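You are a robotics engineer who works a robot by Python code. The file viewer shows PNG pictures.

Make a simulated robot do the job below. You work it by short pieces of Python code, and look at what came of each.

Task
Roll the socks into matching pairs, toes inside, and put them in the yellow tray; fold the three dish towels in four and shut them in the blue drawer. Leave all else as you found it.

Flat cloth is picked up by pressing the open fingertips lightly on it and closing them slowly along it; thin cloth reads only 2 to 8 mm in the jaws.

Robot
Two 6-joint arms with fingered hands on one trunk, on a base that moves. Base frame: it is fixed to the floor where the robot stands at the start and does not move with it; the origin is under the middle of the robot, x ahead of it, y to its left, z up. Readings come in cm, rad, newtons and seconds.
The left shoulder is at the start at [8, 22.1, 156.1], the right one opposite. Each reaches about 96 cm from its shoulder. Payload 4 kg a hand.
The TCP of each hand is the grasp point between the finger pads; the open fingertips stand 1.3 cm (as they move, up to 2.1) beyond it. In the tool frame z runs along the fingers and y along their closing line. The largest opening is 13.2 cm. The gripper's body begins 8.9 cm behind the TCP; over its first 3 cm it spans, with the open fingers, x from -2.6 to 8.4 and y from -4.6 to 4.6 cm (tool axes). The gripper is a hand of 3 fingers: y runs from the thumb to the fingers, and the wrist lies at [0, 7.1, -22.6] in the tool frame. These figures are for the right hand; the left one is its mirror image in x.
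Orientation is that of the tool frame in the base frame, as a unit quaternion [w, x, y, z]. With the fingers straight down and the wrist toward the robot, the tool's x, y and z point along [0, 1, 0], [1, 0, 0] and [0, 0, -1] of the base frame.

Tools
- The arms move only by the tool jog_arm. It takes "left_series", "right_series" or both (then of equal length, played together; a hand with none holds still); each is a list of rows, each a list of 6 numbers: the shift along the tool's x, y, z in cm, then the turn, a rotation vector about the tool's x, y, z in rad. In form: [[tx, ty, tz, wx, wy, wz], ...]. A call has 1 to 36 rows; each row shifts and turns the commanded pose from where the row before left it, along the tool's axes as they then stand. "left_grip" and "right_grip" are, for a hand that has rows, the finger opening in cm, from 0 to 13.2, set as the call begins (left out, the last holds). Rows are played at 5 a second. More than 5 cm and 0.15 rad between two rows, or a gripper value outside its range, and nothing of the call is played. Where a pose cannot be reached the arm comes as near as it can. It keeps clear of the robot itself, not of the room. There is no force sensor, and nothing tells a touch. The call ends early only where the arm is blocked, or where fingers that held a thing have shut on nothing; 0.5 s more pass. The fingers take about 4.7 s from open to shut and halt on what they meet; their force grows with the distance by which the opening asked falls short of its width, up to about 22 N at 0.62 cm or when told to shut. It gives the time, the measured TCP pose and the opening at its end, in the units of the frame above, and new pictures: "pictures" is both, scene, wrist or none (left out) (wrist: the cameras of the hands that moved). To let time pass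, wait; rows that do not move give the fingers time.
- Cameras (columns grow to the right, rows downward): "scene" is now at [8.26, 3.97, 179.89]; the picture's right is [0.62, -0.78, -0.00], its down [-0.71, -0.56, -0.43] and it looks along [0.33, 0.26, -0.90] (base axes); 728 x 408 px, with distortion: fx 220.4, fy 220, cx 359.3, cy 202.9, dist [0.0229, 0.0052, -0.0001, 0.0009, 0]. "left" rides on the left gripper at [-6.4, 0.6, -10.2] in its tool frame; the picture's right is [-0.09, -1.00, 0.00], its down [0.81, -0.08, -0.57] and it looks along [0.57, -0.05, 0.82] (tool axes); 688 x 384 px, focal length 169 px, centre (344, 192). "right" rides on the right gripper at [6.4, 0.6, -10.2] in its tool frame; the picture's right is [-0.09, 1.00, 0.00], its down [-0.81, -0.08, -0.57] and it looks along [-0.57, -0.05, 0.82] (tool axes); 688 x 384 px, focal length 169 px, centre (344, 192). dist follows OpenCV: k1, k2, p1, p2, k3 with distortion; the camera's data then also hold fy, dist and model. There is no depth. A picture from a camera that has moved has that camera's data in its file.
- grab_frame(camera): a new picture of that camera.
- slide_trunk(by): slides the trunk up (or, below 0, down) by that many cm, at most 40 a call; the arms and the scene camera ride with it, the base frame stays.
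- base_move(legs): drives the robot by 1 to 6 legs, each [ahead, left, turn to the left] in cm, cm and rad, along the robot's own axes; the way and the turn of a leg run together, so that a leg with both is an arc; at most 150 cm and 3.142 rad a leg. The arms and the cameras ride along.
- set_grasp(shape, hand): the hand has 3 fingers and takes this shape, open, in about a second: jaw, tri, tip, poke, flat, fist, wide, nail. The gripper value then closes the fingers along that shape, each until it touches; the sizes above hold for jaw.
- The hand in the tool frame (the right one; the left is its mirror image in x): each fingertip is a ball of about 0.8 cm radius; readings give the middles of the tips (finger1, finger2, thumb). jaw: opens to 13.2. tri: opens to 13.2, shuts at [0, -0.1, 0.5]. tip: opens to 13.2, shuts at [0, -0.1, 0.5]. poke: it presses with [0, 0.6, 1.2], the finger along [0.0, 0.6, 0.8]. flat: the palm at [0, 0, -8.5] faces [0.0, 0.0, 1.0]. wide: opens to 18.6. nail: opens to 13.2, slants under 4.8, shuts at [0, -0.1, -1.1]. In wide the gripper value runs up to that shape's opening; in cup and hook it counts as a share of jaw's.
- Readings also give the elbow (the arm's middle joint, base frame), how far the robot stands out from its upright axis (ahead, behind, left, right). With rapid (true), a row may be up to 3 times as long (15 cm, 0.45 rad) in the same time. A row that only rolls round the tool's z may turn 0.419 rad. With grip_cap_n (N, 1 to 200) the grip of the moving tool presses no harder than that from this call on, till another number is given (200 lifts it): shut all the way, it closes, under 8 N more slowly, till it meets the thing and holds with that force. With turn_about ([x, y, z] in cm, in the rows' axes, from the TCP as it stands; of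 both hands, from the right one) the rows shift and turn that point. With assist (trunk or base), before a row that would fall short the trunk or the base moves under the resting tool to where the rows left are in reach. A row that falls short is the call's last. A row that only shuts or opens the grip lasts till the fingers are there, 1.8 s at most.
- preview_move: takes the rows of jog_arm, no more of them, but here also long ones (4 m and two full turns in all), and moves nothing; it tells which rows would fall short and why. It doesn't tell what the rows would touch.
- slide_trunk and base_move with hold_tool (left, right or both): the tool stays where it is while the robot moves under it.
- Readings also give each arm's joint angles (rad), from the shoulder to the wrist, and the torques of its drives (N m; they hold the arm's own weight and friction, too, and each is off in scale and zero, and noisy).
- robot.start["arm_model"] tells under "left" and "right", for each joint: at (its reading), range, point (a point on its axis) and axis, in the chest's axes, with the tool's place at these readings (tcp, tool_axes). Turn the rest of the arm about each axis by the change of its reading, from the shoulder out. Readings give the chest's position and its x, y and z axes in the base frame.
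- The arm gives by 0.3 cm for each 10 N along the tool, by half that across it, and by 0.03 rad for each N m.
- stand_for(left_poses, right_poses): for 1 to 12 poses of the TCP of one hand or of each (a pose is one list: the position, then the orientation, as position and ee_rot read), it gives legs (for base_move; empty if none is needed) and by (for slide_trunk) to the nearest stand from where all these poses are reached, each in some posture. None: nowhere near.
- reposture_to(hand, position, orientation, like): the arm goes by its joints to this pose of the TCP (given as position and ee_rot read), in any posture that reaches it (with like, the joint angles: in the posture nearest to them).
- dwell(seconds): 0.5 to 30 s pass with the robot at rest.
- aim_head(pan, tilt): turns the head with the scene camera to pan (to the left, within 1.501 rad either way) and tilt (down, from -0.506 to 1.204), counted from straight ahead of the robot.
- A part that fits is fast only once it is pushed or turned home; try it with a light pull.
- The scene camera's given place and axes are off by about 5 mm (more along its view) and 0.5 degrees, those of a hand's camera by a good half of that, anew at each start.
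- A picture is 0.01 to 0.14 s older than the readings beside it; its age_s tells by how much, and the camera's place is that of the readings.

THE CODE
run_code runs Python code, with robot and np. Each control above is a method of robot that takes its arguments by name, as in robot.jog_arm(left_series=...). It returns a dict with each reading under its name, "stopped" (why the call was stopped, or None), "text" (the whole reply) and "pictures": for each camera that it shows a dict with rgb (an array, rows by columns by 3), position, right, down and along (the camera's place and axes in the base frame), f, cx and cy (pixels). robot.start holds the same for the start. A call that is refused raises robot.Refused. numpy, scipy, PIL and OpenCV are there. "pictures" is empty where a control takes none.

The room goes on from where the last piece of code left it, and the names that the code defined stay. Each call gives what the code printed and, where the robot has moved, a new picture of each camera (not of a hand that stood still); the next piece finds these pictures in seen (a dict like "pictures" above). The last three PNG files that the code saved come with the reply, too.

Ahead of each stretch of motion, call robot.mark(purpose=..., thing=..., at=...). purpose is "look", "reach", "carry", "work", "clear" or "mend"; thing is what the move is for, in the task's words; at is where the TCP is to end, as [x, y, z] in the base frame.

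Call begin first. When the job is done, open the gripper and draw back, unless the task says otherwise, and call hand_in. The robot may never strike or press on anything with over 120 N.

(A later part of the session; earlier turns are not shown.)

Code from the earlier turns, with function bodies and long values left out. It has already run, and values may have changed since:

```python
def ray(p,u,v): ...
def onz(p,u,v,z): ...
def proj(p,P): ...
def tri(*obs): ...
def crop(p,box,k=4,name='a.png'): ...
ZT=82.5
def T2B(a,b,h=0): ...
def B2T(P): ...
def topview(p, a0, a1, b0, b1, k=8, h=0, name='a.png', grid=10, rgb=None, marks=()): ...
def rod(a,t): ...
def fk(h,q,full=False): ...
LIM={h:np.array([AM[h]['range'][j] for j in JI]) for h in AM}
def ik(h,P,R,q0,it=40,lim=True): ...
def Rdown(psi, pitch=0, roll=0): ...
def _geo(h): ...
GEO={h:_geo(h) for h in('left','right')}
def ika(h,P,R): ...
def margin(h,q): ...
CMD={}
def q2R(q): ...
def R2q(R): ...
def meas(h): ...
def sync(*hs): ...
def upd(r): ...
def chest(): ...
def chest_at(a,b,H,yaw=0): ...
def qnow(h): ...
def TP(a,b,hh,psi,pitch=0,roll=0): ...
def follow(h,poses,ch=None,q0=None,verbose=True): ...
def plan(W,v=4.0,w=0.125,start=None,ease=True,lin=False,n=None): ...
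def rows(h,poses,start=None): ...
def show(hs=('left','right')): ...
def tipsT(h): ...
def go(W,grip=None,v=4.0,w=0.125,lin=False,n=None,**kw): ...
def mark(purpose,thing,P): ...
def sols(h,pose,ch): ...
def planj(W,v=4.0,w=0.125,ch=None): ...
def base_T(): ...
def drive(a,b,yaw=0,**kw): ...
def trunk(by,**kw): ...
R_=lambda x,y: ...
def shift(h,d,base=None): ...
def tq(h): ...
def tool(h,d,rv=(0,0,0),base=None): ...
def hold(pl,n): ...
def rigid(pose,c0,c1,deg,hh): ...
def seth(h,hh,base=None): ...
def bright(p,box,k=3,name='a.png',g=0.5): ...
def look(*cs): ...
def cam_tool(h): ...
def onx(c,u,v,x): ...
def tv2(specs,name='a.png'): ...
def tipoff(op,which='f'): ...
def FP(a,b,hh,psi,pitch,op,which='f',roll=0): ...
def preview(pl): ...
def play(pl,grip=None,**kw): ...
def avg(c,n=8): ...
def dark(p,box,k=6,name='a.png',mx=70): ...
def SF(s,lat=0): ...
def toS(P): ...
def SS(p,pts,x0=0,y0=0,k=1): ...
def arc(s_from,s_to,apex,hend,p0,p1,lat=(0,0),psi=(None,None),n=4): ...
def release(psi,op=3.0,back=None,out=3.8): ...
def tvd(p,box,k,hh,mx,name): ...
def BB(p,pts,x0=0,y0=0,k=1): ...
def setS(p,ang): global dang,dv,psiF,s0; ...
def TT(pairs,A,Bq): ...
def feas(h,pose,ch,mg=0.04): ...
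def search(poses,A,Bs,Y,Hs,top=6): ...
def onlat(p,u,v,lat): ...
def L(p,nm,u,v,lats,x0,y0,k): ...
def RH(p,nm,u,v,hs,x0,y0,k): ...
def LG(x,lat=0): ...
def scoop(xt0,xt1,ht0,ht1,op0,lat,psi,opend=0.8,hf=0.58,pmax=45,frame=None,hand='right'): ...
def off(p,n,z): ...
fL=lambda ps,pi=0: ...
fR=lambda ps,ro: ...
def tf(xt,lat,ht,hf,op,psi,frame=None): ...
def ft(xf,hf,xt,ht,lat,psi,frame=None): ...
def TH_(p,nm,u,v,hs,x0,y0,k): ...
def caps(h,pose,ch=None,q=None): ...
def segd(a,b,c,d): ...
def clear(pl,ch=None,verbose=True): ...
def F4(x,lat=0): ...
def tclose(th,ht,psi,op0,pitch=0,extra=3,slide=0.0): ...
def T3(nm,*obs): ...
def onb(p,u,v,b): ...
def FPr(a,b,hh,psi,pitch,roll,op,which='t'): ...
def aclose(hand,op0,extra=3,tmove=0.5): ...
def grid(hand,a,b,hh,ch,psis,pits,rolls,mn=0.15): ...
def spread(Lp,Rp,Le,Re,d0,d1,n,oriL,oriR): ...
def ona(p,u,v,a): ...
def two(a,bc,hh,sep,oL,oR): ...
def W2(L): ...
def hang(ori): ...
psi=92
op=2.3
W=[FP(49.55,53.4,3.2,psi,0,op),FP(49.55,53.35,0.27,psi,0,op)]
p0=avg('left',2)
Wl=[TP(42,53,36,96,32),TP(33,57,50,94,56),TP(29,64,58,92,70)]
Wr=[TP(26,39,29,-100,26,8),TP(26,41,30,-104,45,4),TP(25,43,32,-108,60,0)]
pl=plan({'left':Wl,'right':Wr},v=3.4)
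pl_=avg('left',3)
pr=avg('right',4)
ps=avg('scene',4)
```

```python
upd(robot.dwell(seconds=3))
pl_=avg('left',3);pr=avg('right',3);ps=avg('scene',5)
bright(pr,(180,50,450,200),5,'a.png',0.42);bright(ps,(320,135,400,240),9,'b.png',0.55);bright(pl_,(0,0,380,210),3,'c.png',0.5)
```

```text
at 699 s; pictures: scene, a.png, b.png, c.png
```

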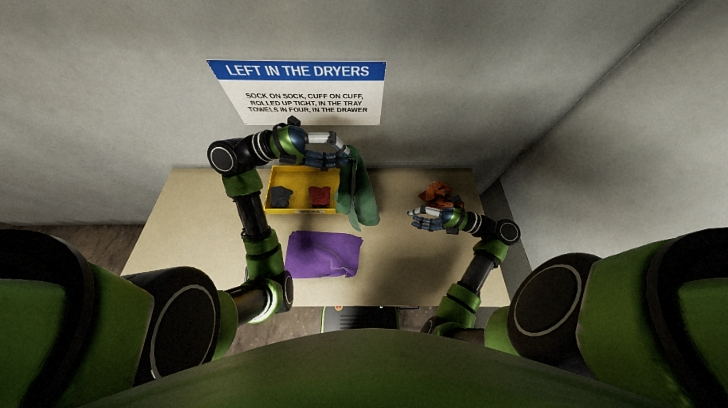

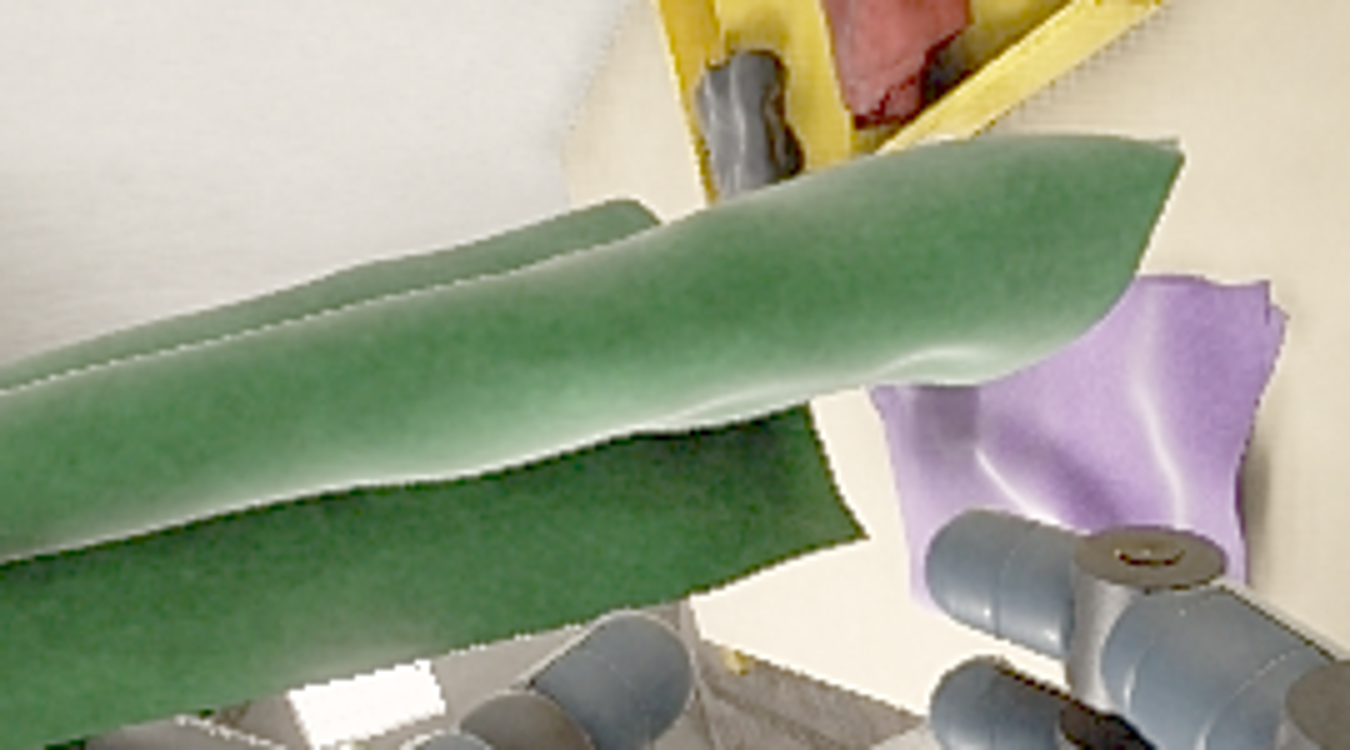

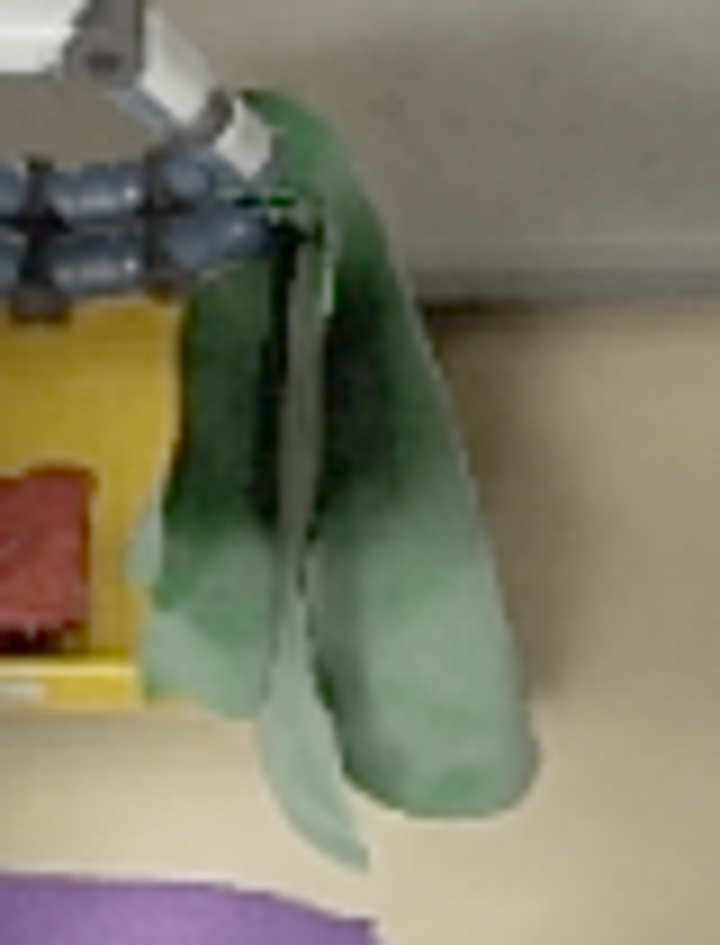

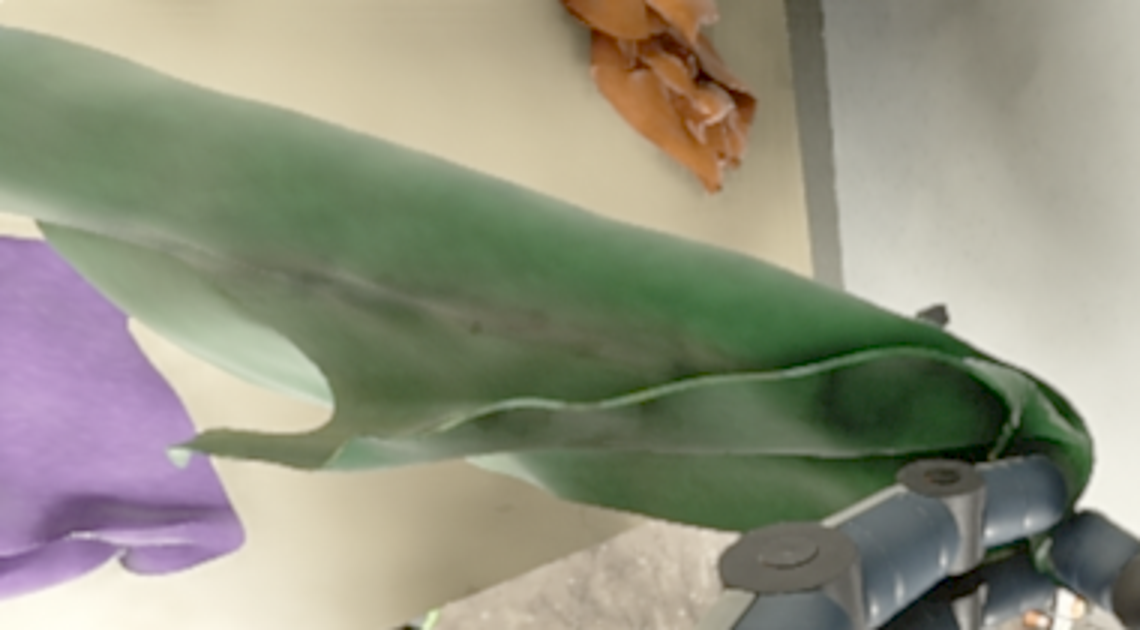

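```python
cA=T3('near corner',(pr,353,157.6),(ps,360.6,231.4));print(np.linalg.norm(cA-B2T(CMD['left'][0])))
T3('bottom',(pr,180+1185/5,50+155/5),(ps,320+535/9,135+770/9))
T3('far lobe',(pr,180+625/5,50+200/5),(ps,320+135/9,135+560/9))
T3('leftcam tip',(pl_,178/3,460/3),(ps,320+145/9,135+690/9))
for nm,u,v in [('corner',865,538),('hem1',690,598),('hem2',430,655),('hem3',100,735),('low hem',810,405)]:
    print(nm,[onb(pr,180+u/5,50+v/5,b) for b in (58,60,62,64)])
for nm,u,v in [('corner',365,868),('h1',330,720),('h2',305,590),('h3',325,300),('left sil',258,740)]:
    print(nm,[B2T(onz(ps,320+u/9,135+v/9,ZT+hh)).round(1) for hh in (18,24,30,45)])
```

```text
near corner [23.8 59.8 21.8] [0.17 0.17]
36.788008597070196
bottom [32.2 52.  12.8] [0.64 0.64]
far lobe [37.6 69.4 23.6] [0.74 0.74]
leftcam tip [26.7 68.1 31.9] [0.33 0.33]
corner [array([24.2, 58. , 22.9]), array([23.9, 60. , 21.8]), array([23.6, 62. , 20.7]), array([23.3, 64. , 19.6])]
hem1 [array([24.2, 58. , 29.4]), array([23.8, 60. , 28.8]), array([23.5, 62. , 28.2]), array([23.2, 64. , 27.7])]
hem2 [array([24.9, 58. , 37. ]), array([24.7, 60. , 37. ]), array([24.4, 62. , 37. ]), array([24.1, 64. , 37. ])]
hem3 [array([25.5, 58. , 44.5]), array([25.3, 60. , 45.1]), array([25.1, 62. , 45.8]), array([24.8, 64. , 46.4])]
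low hem [array([28.8, 58. , 23.7]), array([28.8, 60. , 22.7]), array([28.9, 62. , 21.7]), array([28.9, 64. , 20.7])]
corner [array([24.9, 59.7, 18. ]), array([22.8, 59.8, 24. ]), array([20.7, 59.8, 30. ]), array([15.4, 59.9, 45. ])]
h1 [array([31.8, 61.2, 18. ]), array([29.1, 61.1, 24. ]), array([26.5, 61.1, 30. ]), array([19.9, 60.9, 45. ])]
h2 [array([38.2, 62.4, 18. ]), array([35.1, 62.2, 24. ]), array([32. , 62.1, 30. ]), array([24.1, 61.7, 45. ])]
h3 [array([54.2, 61.5, 18. ]), array([49.9, 61.4, 24. ]), array([45.6, 61.3, 30. ]), array([34.7, 61.1, 45. ])]
left sil [array([30.8, 64.4, 18. ]), array([28.3, 64. , 24. ]), array([25.7, 63.7, 30. ]), array([19.2, 63. , 45. ])]
at 699 s; pictures: none, as the robot has not moved
```

```python
W=[FPr(20,52,29,-85,30,42,4.5),FPr(19.5,62.6,24.3,-62,0,80,4.5)]
pl=plan({'right':W},v=2.8,w=0.14);follow('right',pl['right']);clear(pl)
print(feas('right',FPr(26,62.6,24,-62,0,80,4.5),chest()))
mark('reach','green dish towel',FPr(26,62.6,24,-62,0,80,4.5))
r=play(pl,grip={'right':4.5})
pr2=pr;pr=avg('right',4);ps=avg('scene',6)
bright(pr,(160,20,520,280),4,'a.png',0.45);bright(ps,(320,170,400,275),9,'b.png',0.55)
```

```text
right n 13 margins [1.23 0.38 0.29 1.1  0.14 1.3 ] maxstep 0.18 end [-0.47 -0.69  1.95  1.72 -0.73 -0.2 ] min|q6| 0.73
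clearance (np.float64(21.3), 12, 'upper', 'body')
0.6185280750286615
right hand would fall short: row 4, 5, 6, 7, 8, 9, 10, 11, 12, 13 (row 4: the arm would meet the robot's body; short by 1.7 cm and 0.14 rad; another posture of the arm reaches the last pose; with assist the robot looks for a place from which the rows are in reach)
right n 13 margins [1.23 0.38 0.29 1.1  0.14 1.3 ] maxstep 0.18 end [-0.47 -0.69  1.95  1.72 -0.73 -0.2 ] min|q6| 0.73
Traceback (most recent call last):
  File "code258", line 5, in <module>
    r=play(pl,grip={'right':4.5})
  File "code31", line 12, in play
    raise RuntimeError('preview says short')
RuntimeError: preview says short
at 699 s; pictures: scene
```

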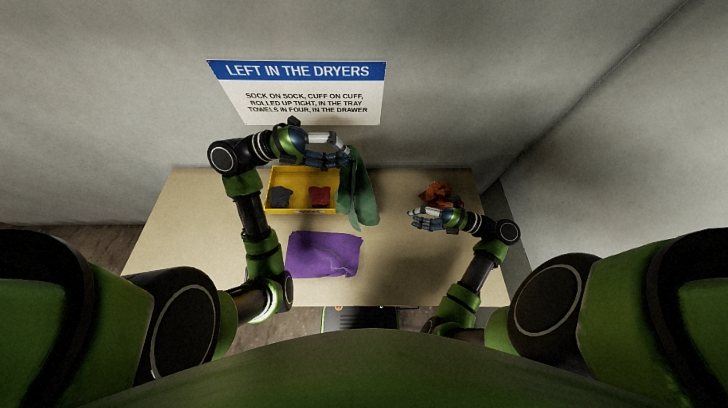

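```python
def bodym(h,Q):
    sg=GEO[h]['sg'];S=GEO[h]['S'];el=Q[:,1]+0.103
    ey_=(S[1]+37.7*np.sin(el)*np.sin(Q[:,0]*sg))*sg;ex_=S[0]+37.7*np.sin(el)*np.cos(Q[:,0]*sg)
    return np.maximum(ey_-18.9,ex_-6)
def pathm(h,poses,ch=None,q0=None):
    Q=follow(h,poses,ch,q0,verbose=False)
    if Q is None: return -9,-9,9
    M=np.minimum(Q-LIM[h][:,0],LIM[h][:,1]-Q)
    return round(float(M.min()),2),round(float(bodym(h,Q).min()),1),round(float(np.abs(np.diff(Q,axis=0)).max()) if len(Q)>1 else 0,2)
E=FPr(19.5,62.6,24.3,-62,0,80,4.5);res=[]
for a in (22,25):
  for b in (48,52):
    for psi in (-70,-90,-105):
      for pit in (0,15,30):
        for ro in (10,30):
            W=[TP(a,b,28,psi,pit,ro),E];m=pathm('right',plan({'right':W},v=4,w=0.148)['right']);res.append((m[1],m[0],m[2],a,b,psi,pit,ro))
print(sorted([x for x in res if x[1]>0.03],reverse=True)[:10])
```

```text
[(0.3, 0.06, 0.29, 25, 52, -70, 30, 10), (0.2, 0.06, 0.32, 25, 52, -70, 15, 10), (0.1, 0.09, 0.34, 25, 52, -70, 0, 10), (0.1, 0.04, 0.28, 22, 52, -70, 30, 10), (-0.0, 0.15, 0.28, 25, 48, -90, 15, 10), (0.0, 0.15, 0.25, 25, 48, -90, 30, 10), (-0.0, 0.14, 0.31, 25, 48, -90, 0, 10), (-0.0, 0.11, 0.34, 22, 52, -70, 0, 10), (0.0, 0.08, 0.3, 25, 48, -70, 0, 30), (0.0, 0.08, 0.27, 25, 48, -70, 15, 30)]
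at 699 s; pictures: none, as the robot has not moved
```

```python
r=drive(-22,60.4,0,hold_tool='left');show()
W=[TP(19,50,28,-85,22,25),FPr(19.5,62.6,24.3,-62,0,80,4.5)]
pl=plan({'right':W},v=2.8,w=0.14);print(pathm('right',pl['right']));clear(pl)
r=play(pl,grip={'right':4.5})
pr=avg('right',4);ps=avg('scene',6)
bright(pr,(160,20,520,280),4,'a.png',0.45);bright(ps,(320,150,400,255),9,'b.png',0.55)
```

```text
base [-21.58  59.98   0.  ]
left T [29.04 63.93 58.1 ] err [0. 0. 0.] rot 0.000 open 0.31 tips h [57.81 58.01 59.25]
right T [16.16 43.15 32.09] err [0. 0. 0.] rot 0.000 open 3.15 tips h [29.68 29.74 34.07]
(0.16, -0.1, 0.23)
clearance (np.float64(23.3), 13, 'upper', 'body')
right T [20.57 59.63 24.37] err [-0.02 -0.01 -0.  ] rot 0.004 open 4.42 tips h [25.49 23.15 24.29]
at 706 s; pictures: scene, right, a.png, b.png
```

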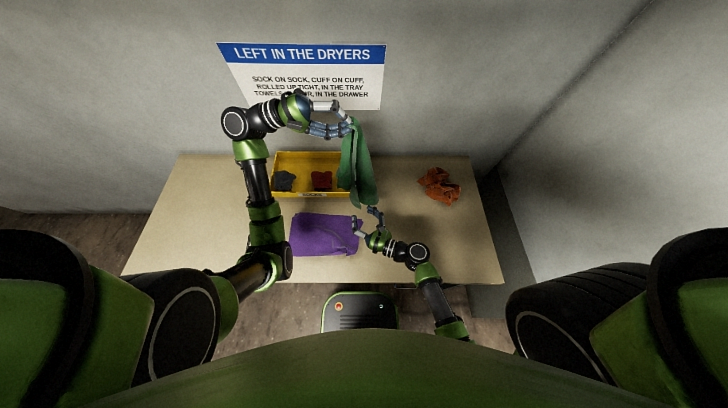

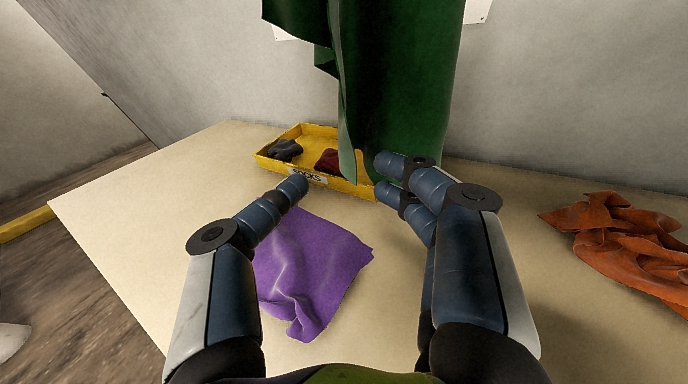

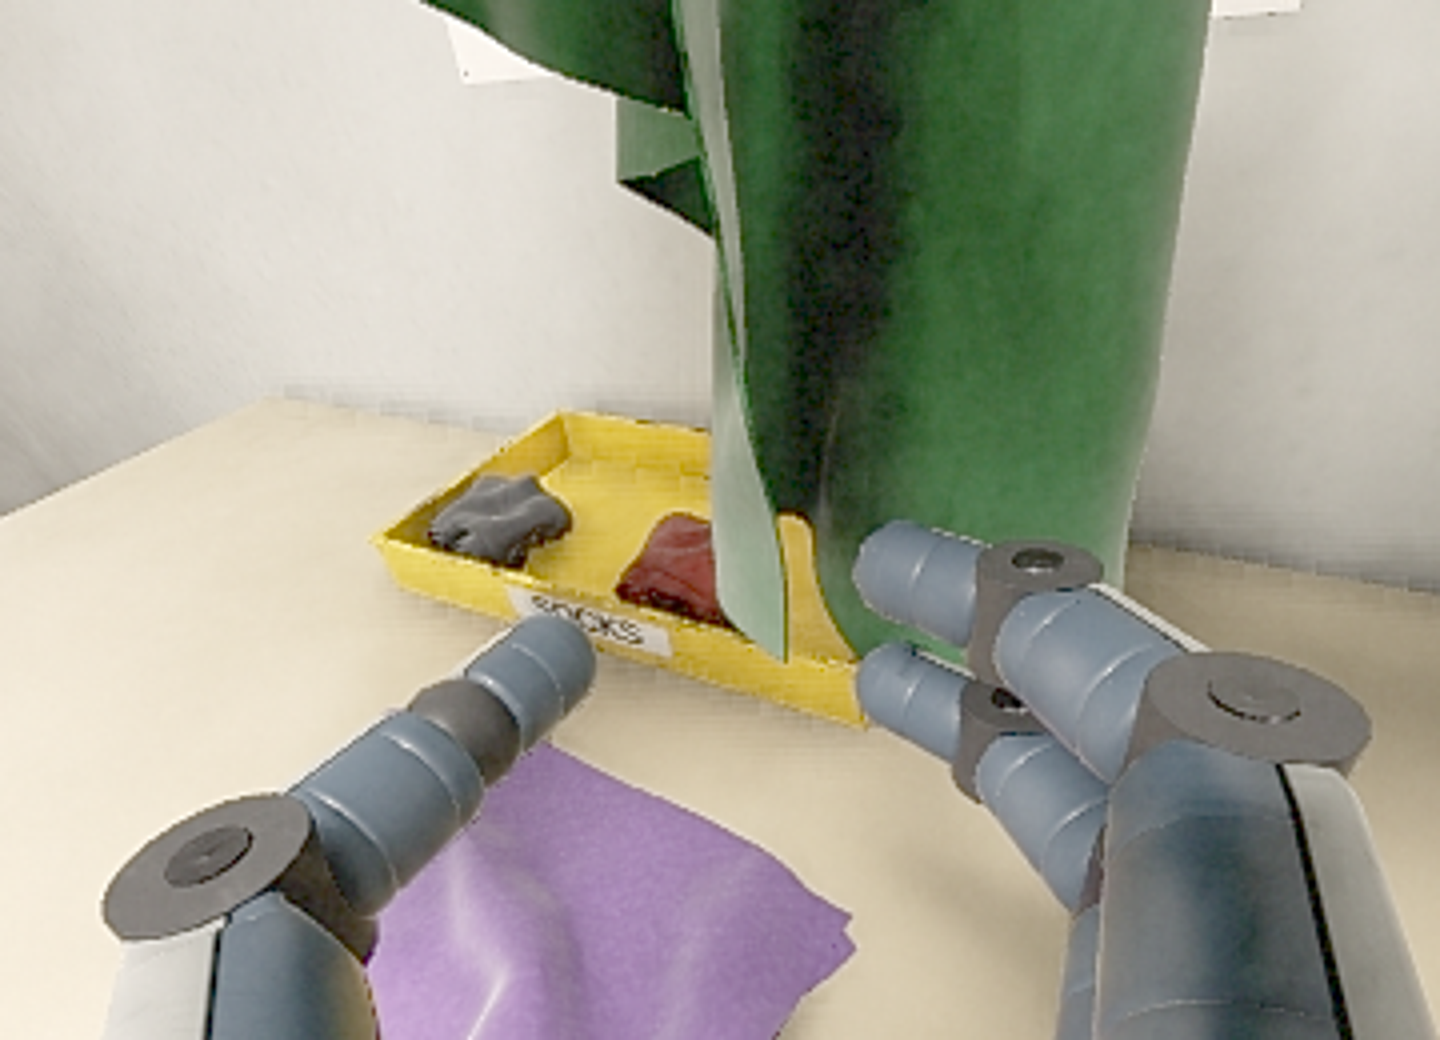

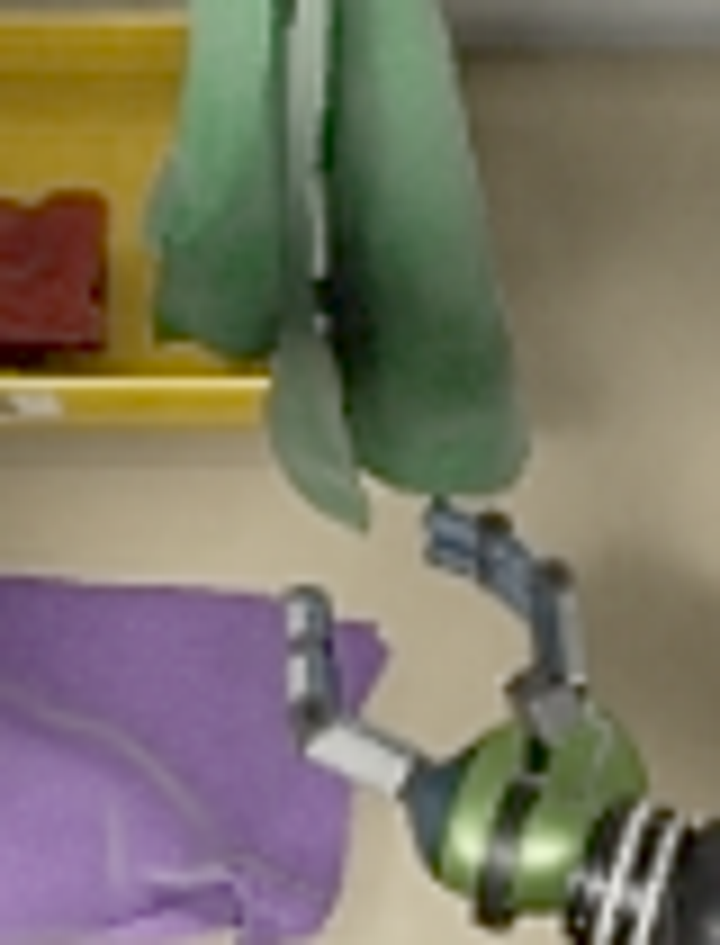

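```python
cA=T3('corner',(pr,356.3,185),(ps,360.2,208.7));T3('hem',(pr,160+720/4,20+610/4),(ps,320+275/9,150+440/9))
tg=cA+np.array([1.7,1.8,2.0])
W=[TP(tg[0]-2.3,tg[1]-1.3,tg[2]+0.2,-58,0,80),TP(*tg,-56,0,80)]
r=go({'right':W},v=1.3);print(tipsT('right'))
pr=avg('right',3);ps=avg('scene',4)
bright(pr,(220,60,480,280),4,'a.png',0.45);bright(ps,(320,150,400,255),7,'b.png',0.55)
```

```text
corner [23.8 60.1 21.4] [0.12 0.12]
hem [29.1 64.5 18.2] [0.82 0.82]
right T [25.52 61.95 23.36] err [-0.02  0.03 -0.02] rot 0.003 open 4.42 tips h [24.47 22.14 23.29]
[[27.87 59.97 24.47]
 [27.57 59.73 22.14]
 [24.16 64.81 23.29]]
at 708 s; pictures: scene, right, a.png, b.png
```

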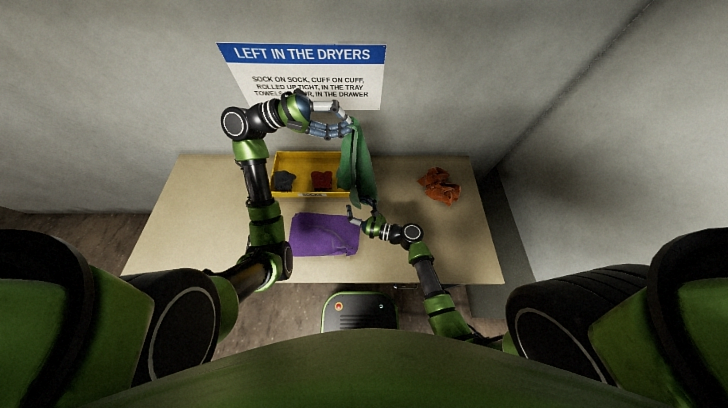

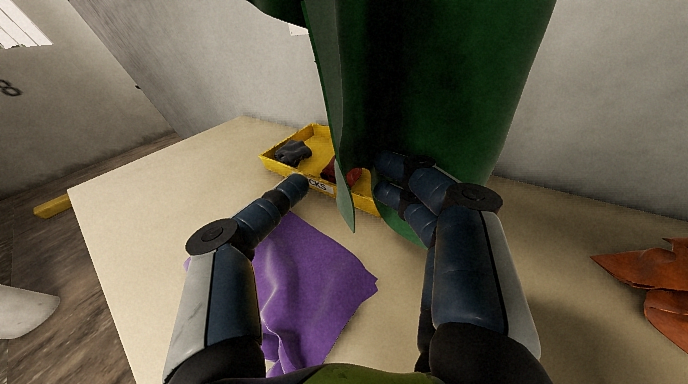

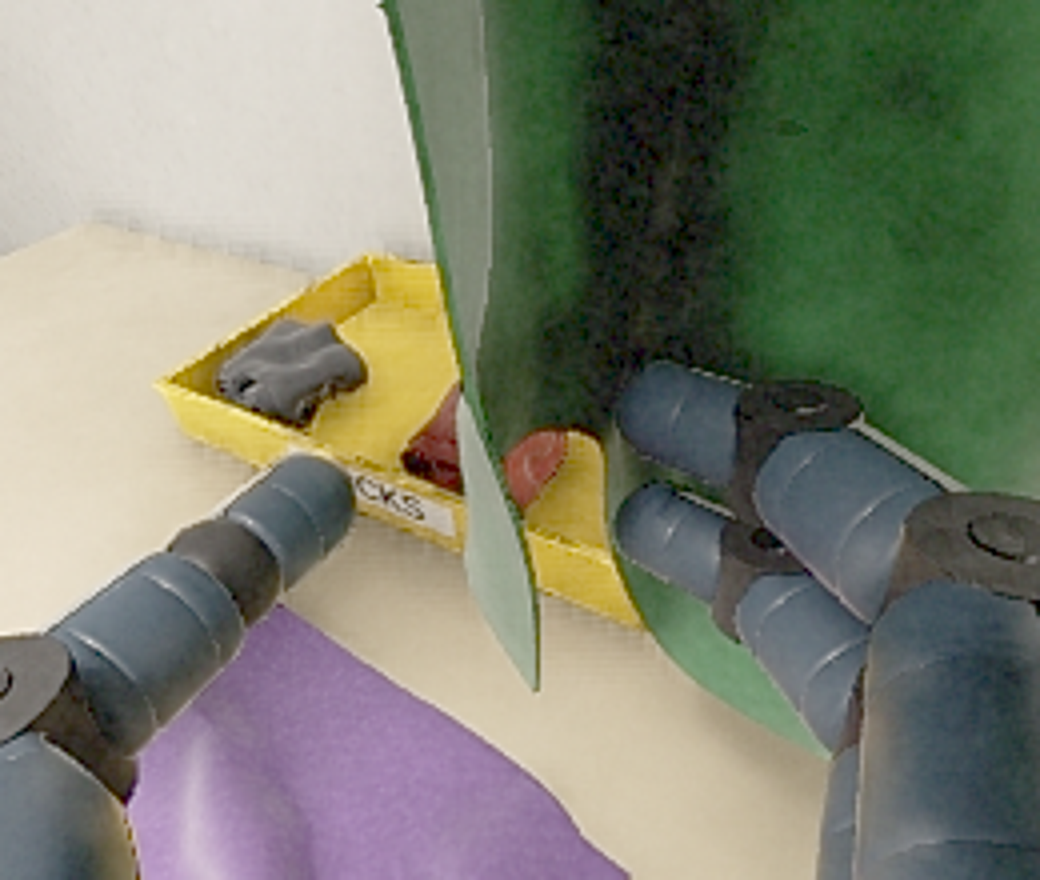

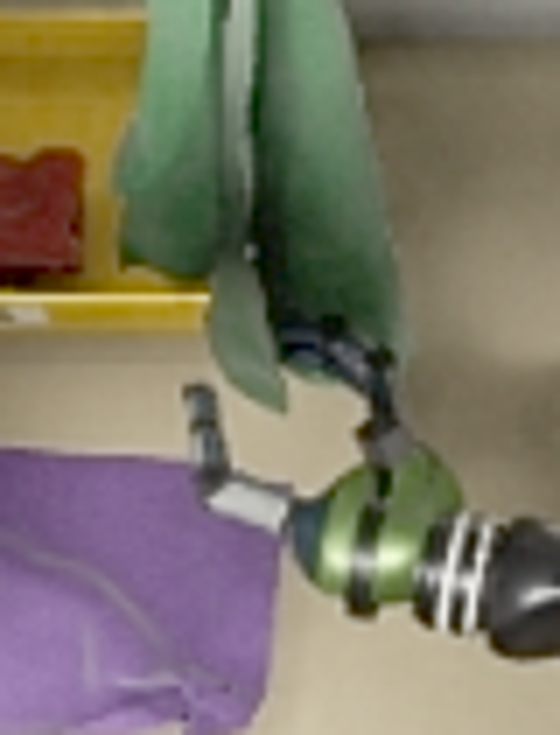

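```python
mark('work','green dish towel',CMD['right'])
r=play(hold({'right':[CMD['right']]},10),grip={'right':0},grip_cap_n=14)
pr=avg('right',2);bright(pr,(220,60,480,280),4,'a.png',0.45)
bc=119;sep=35
P=[]
for a,hh in [(15,34),(24,22),(31,12),(26,12),(16,2.5)]:
    l,r_=two(a,bc,hh,sep,(90,0,-18 if hh>20 else -5),(-80,0,18 if hh>8 else 25));P+=[('left',l),('right',r_)]
print(search(P,(-36,-32,-28,-24),(bc,),(0,),(146,151,156)))
```

```text
right T [25.53 61.95 23.42] err [-0.01  0.03  0.04] rot 0.003 open 0.0 tips h [24.54 22.16 23.46]
[(0.011, -36, 119, 0, 156), (-0.011, -32, 119, 0, 156), (-0.026, -28, 119, 0, 156), (-0.036, -24, 119, 0, 156), (-0.084, -36, 119, 0, 151), (-0.112, -32, 119, 0, 151)]
at 713 s; pictures: scene, right, a.png
```

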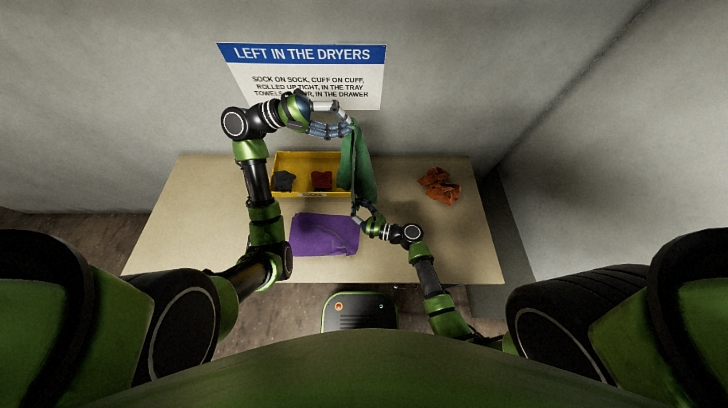

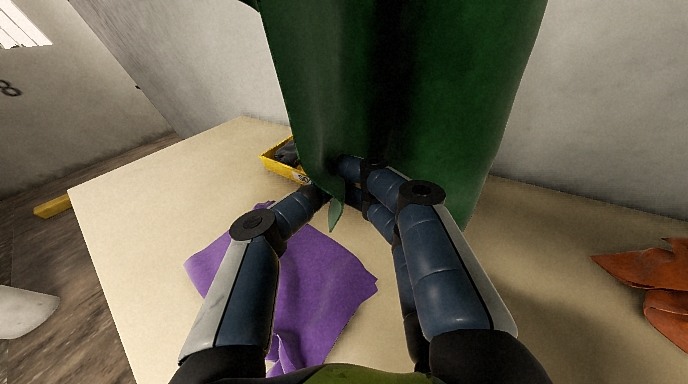

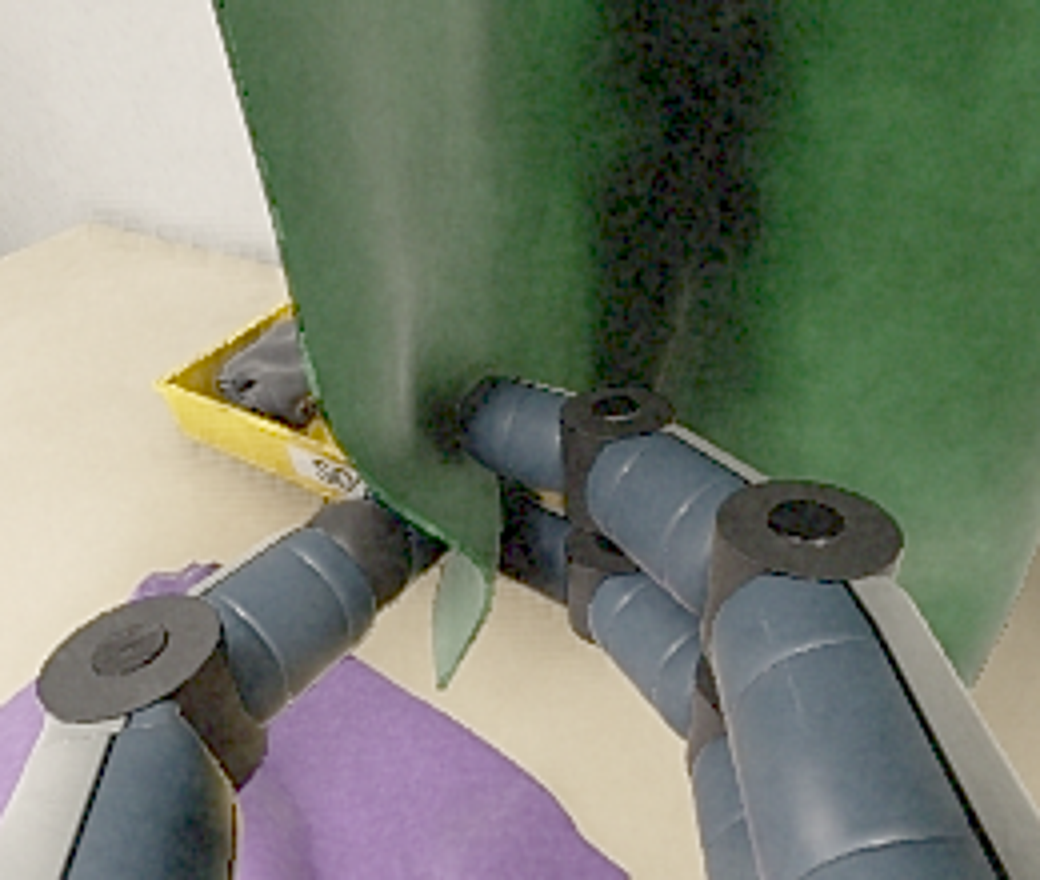

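```python
mark('work','green dish towel',TP(16,101.5,34,-88,8,22))
r=drive(-30,119,0);show()
Lp=B2T(CMD['left'][0]);Rp=B2T(CMD['right'][0])
W=spread(Lp,Rp,np.array([16,136.3,34.]),np.array([16,101.5,34.]),np.linalg.norm(Rp-Lp),34.8,5,(92,10,-22),(-88,8,22))
pl=plan(W,v=2.8);print(pathm('left',pl['left']),pathm('right',pl['right']));clear(pl)
r=play(pl)
pr=avg('right',2);ps=avg('scene',4);pl_=avg('left',2)
bright(ps,(280,140,440,260),7,'b.png',0.55)
```

```text
base [-30.51 119.42   0.  ]
left T [ 20.73 122.74  58.1 ] err [0. 0. 0.] rot 0.000 open 0.31 tips h [57.81 58.01 59.25]
right T [ 17.2  120.81  23.39] err [0. 0. 0.] rot 0.000 open 0.0 tips h [24.51 22.13 23.43]
(0.2, 3.2, 0.11) (0.15, 1.0, 0.2)
clearance (np.float64(25.3), 2, 'fing', 'cam')
left T [ 15.94 136.47  34.08] err [-0.04  0.18  0.08] rot 0.001 open 0.31 tips h [34.17 33.27 34.18]
right T [ 15.92 101.65  34.12] err [-0.06  0.16  0.12] rot 0.007 open 0.0 tips h [33.97 33.09 33.86]
at 723 s; pictures: scene, right, left, b.png
```

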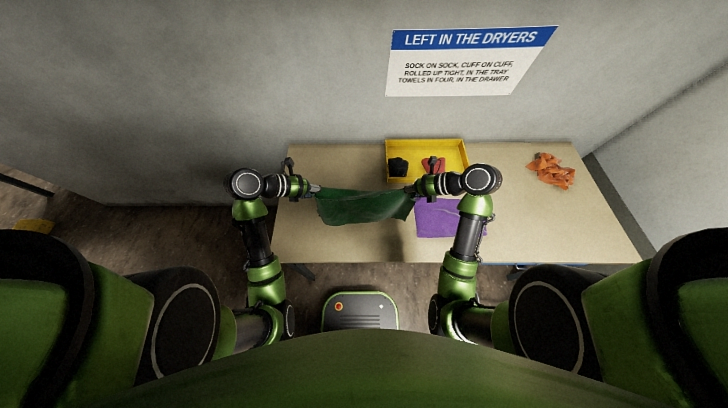

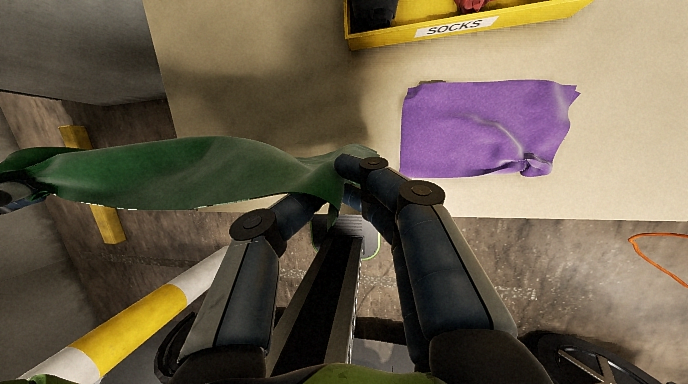

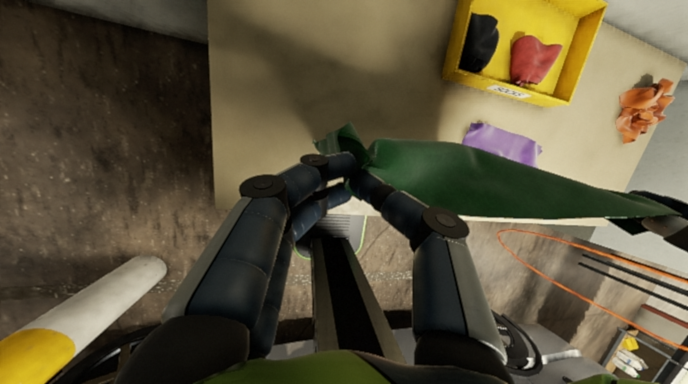

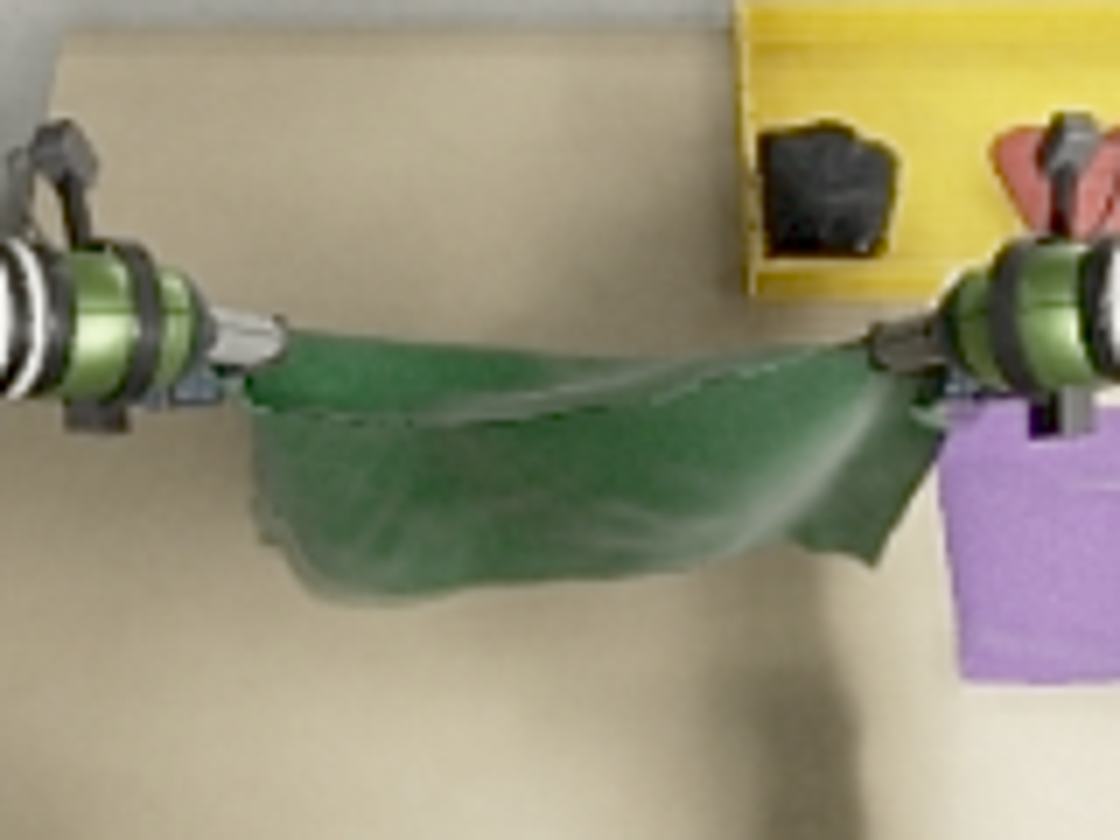

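```python
W={'left':[TP(16,137.3,34,92,10,-20)],'right':[TP(16,100.9,34,-85,8,20)]}
r=play(plan(W,n=4))
pr=avg('right',3);ps=avg('scene',5);pl_=avg('left',3)
bright(ps,(290,165,430,240),9,'b.png',0.55);bright(pl_,(260,90,688,260),3,'a.png',0.5);bright(pr,(0,100,428,270),3,'c.png',0.5)
```

```text
left T [ 15.97 137.43  34.03] err [-0.02  0.14  0.03] rot 0.006 open 0.31 tips h [34.08 33.25 34.13]
right T [ 15.96 101.08  34.11] err [-0.02  0.19  0.11] rot 0.004 open 0.0 tips h [33.91 33.11 33.85]
at 727 s; pictures: scene, right, left, b.png, a.png, c.png
```

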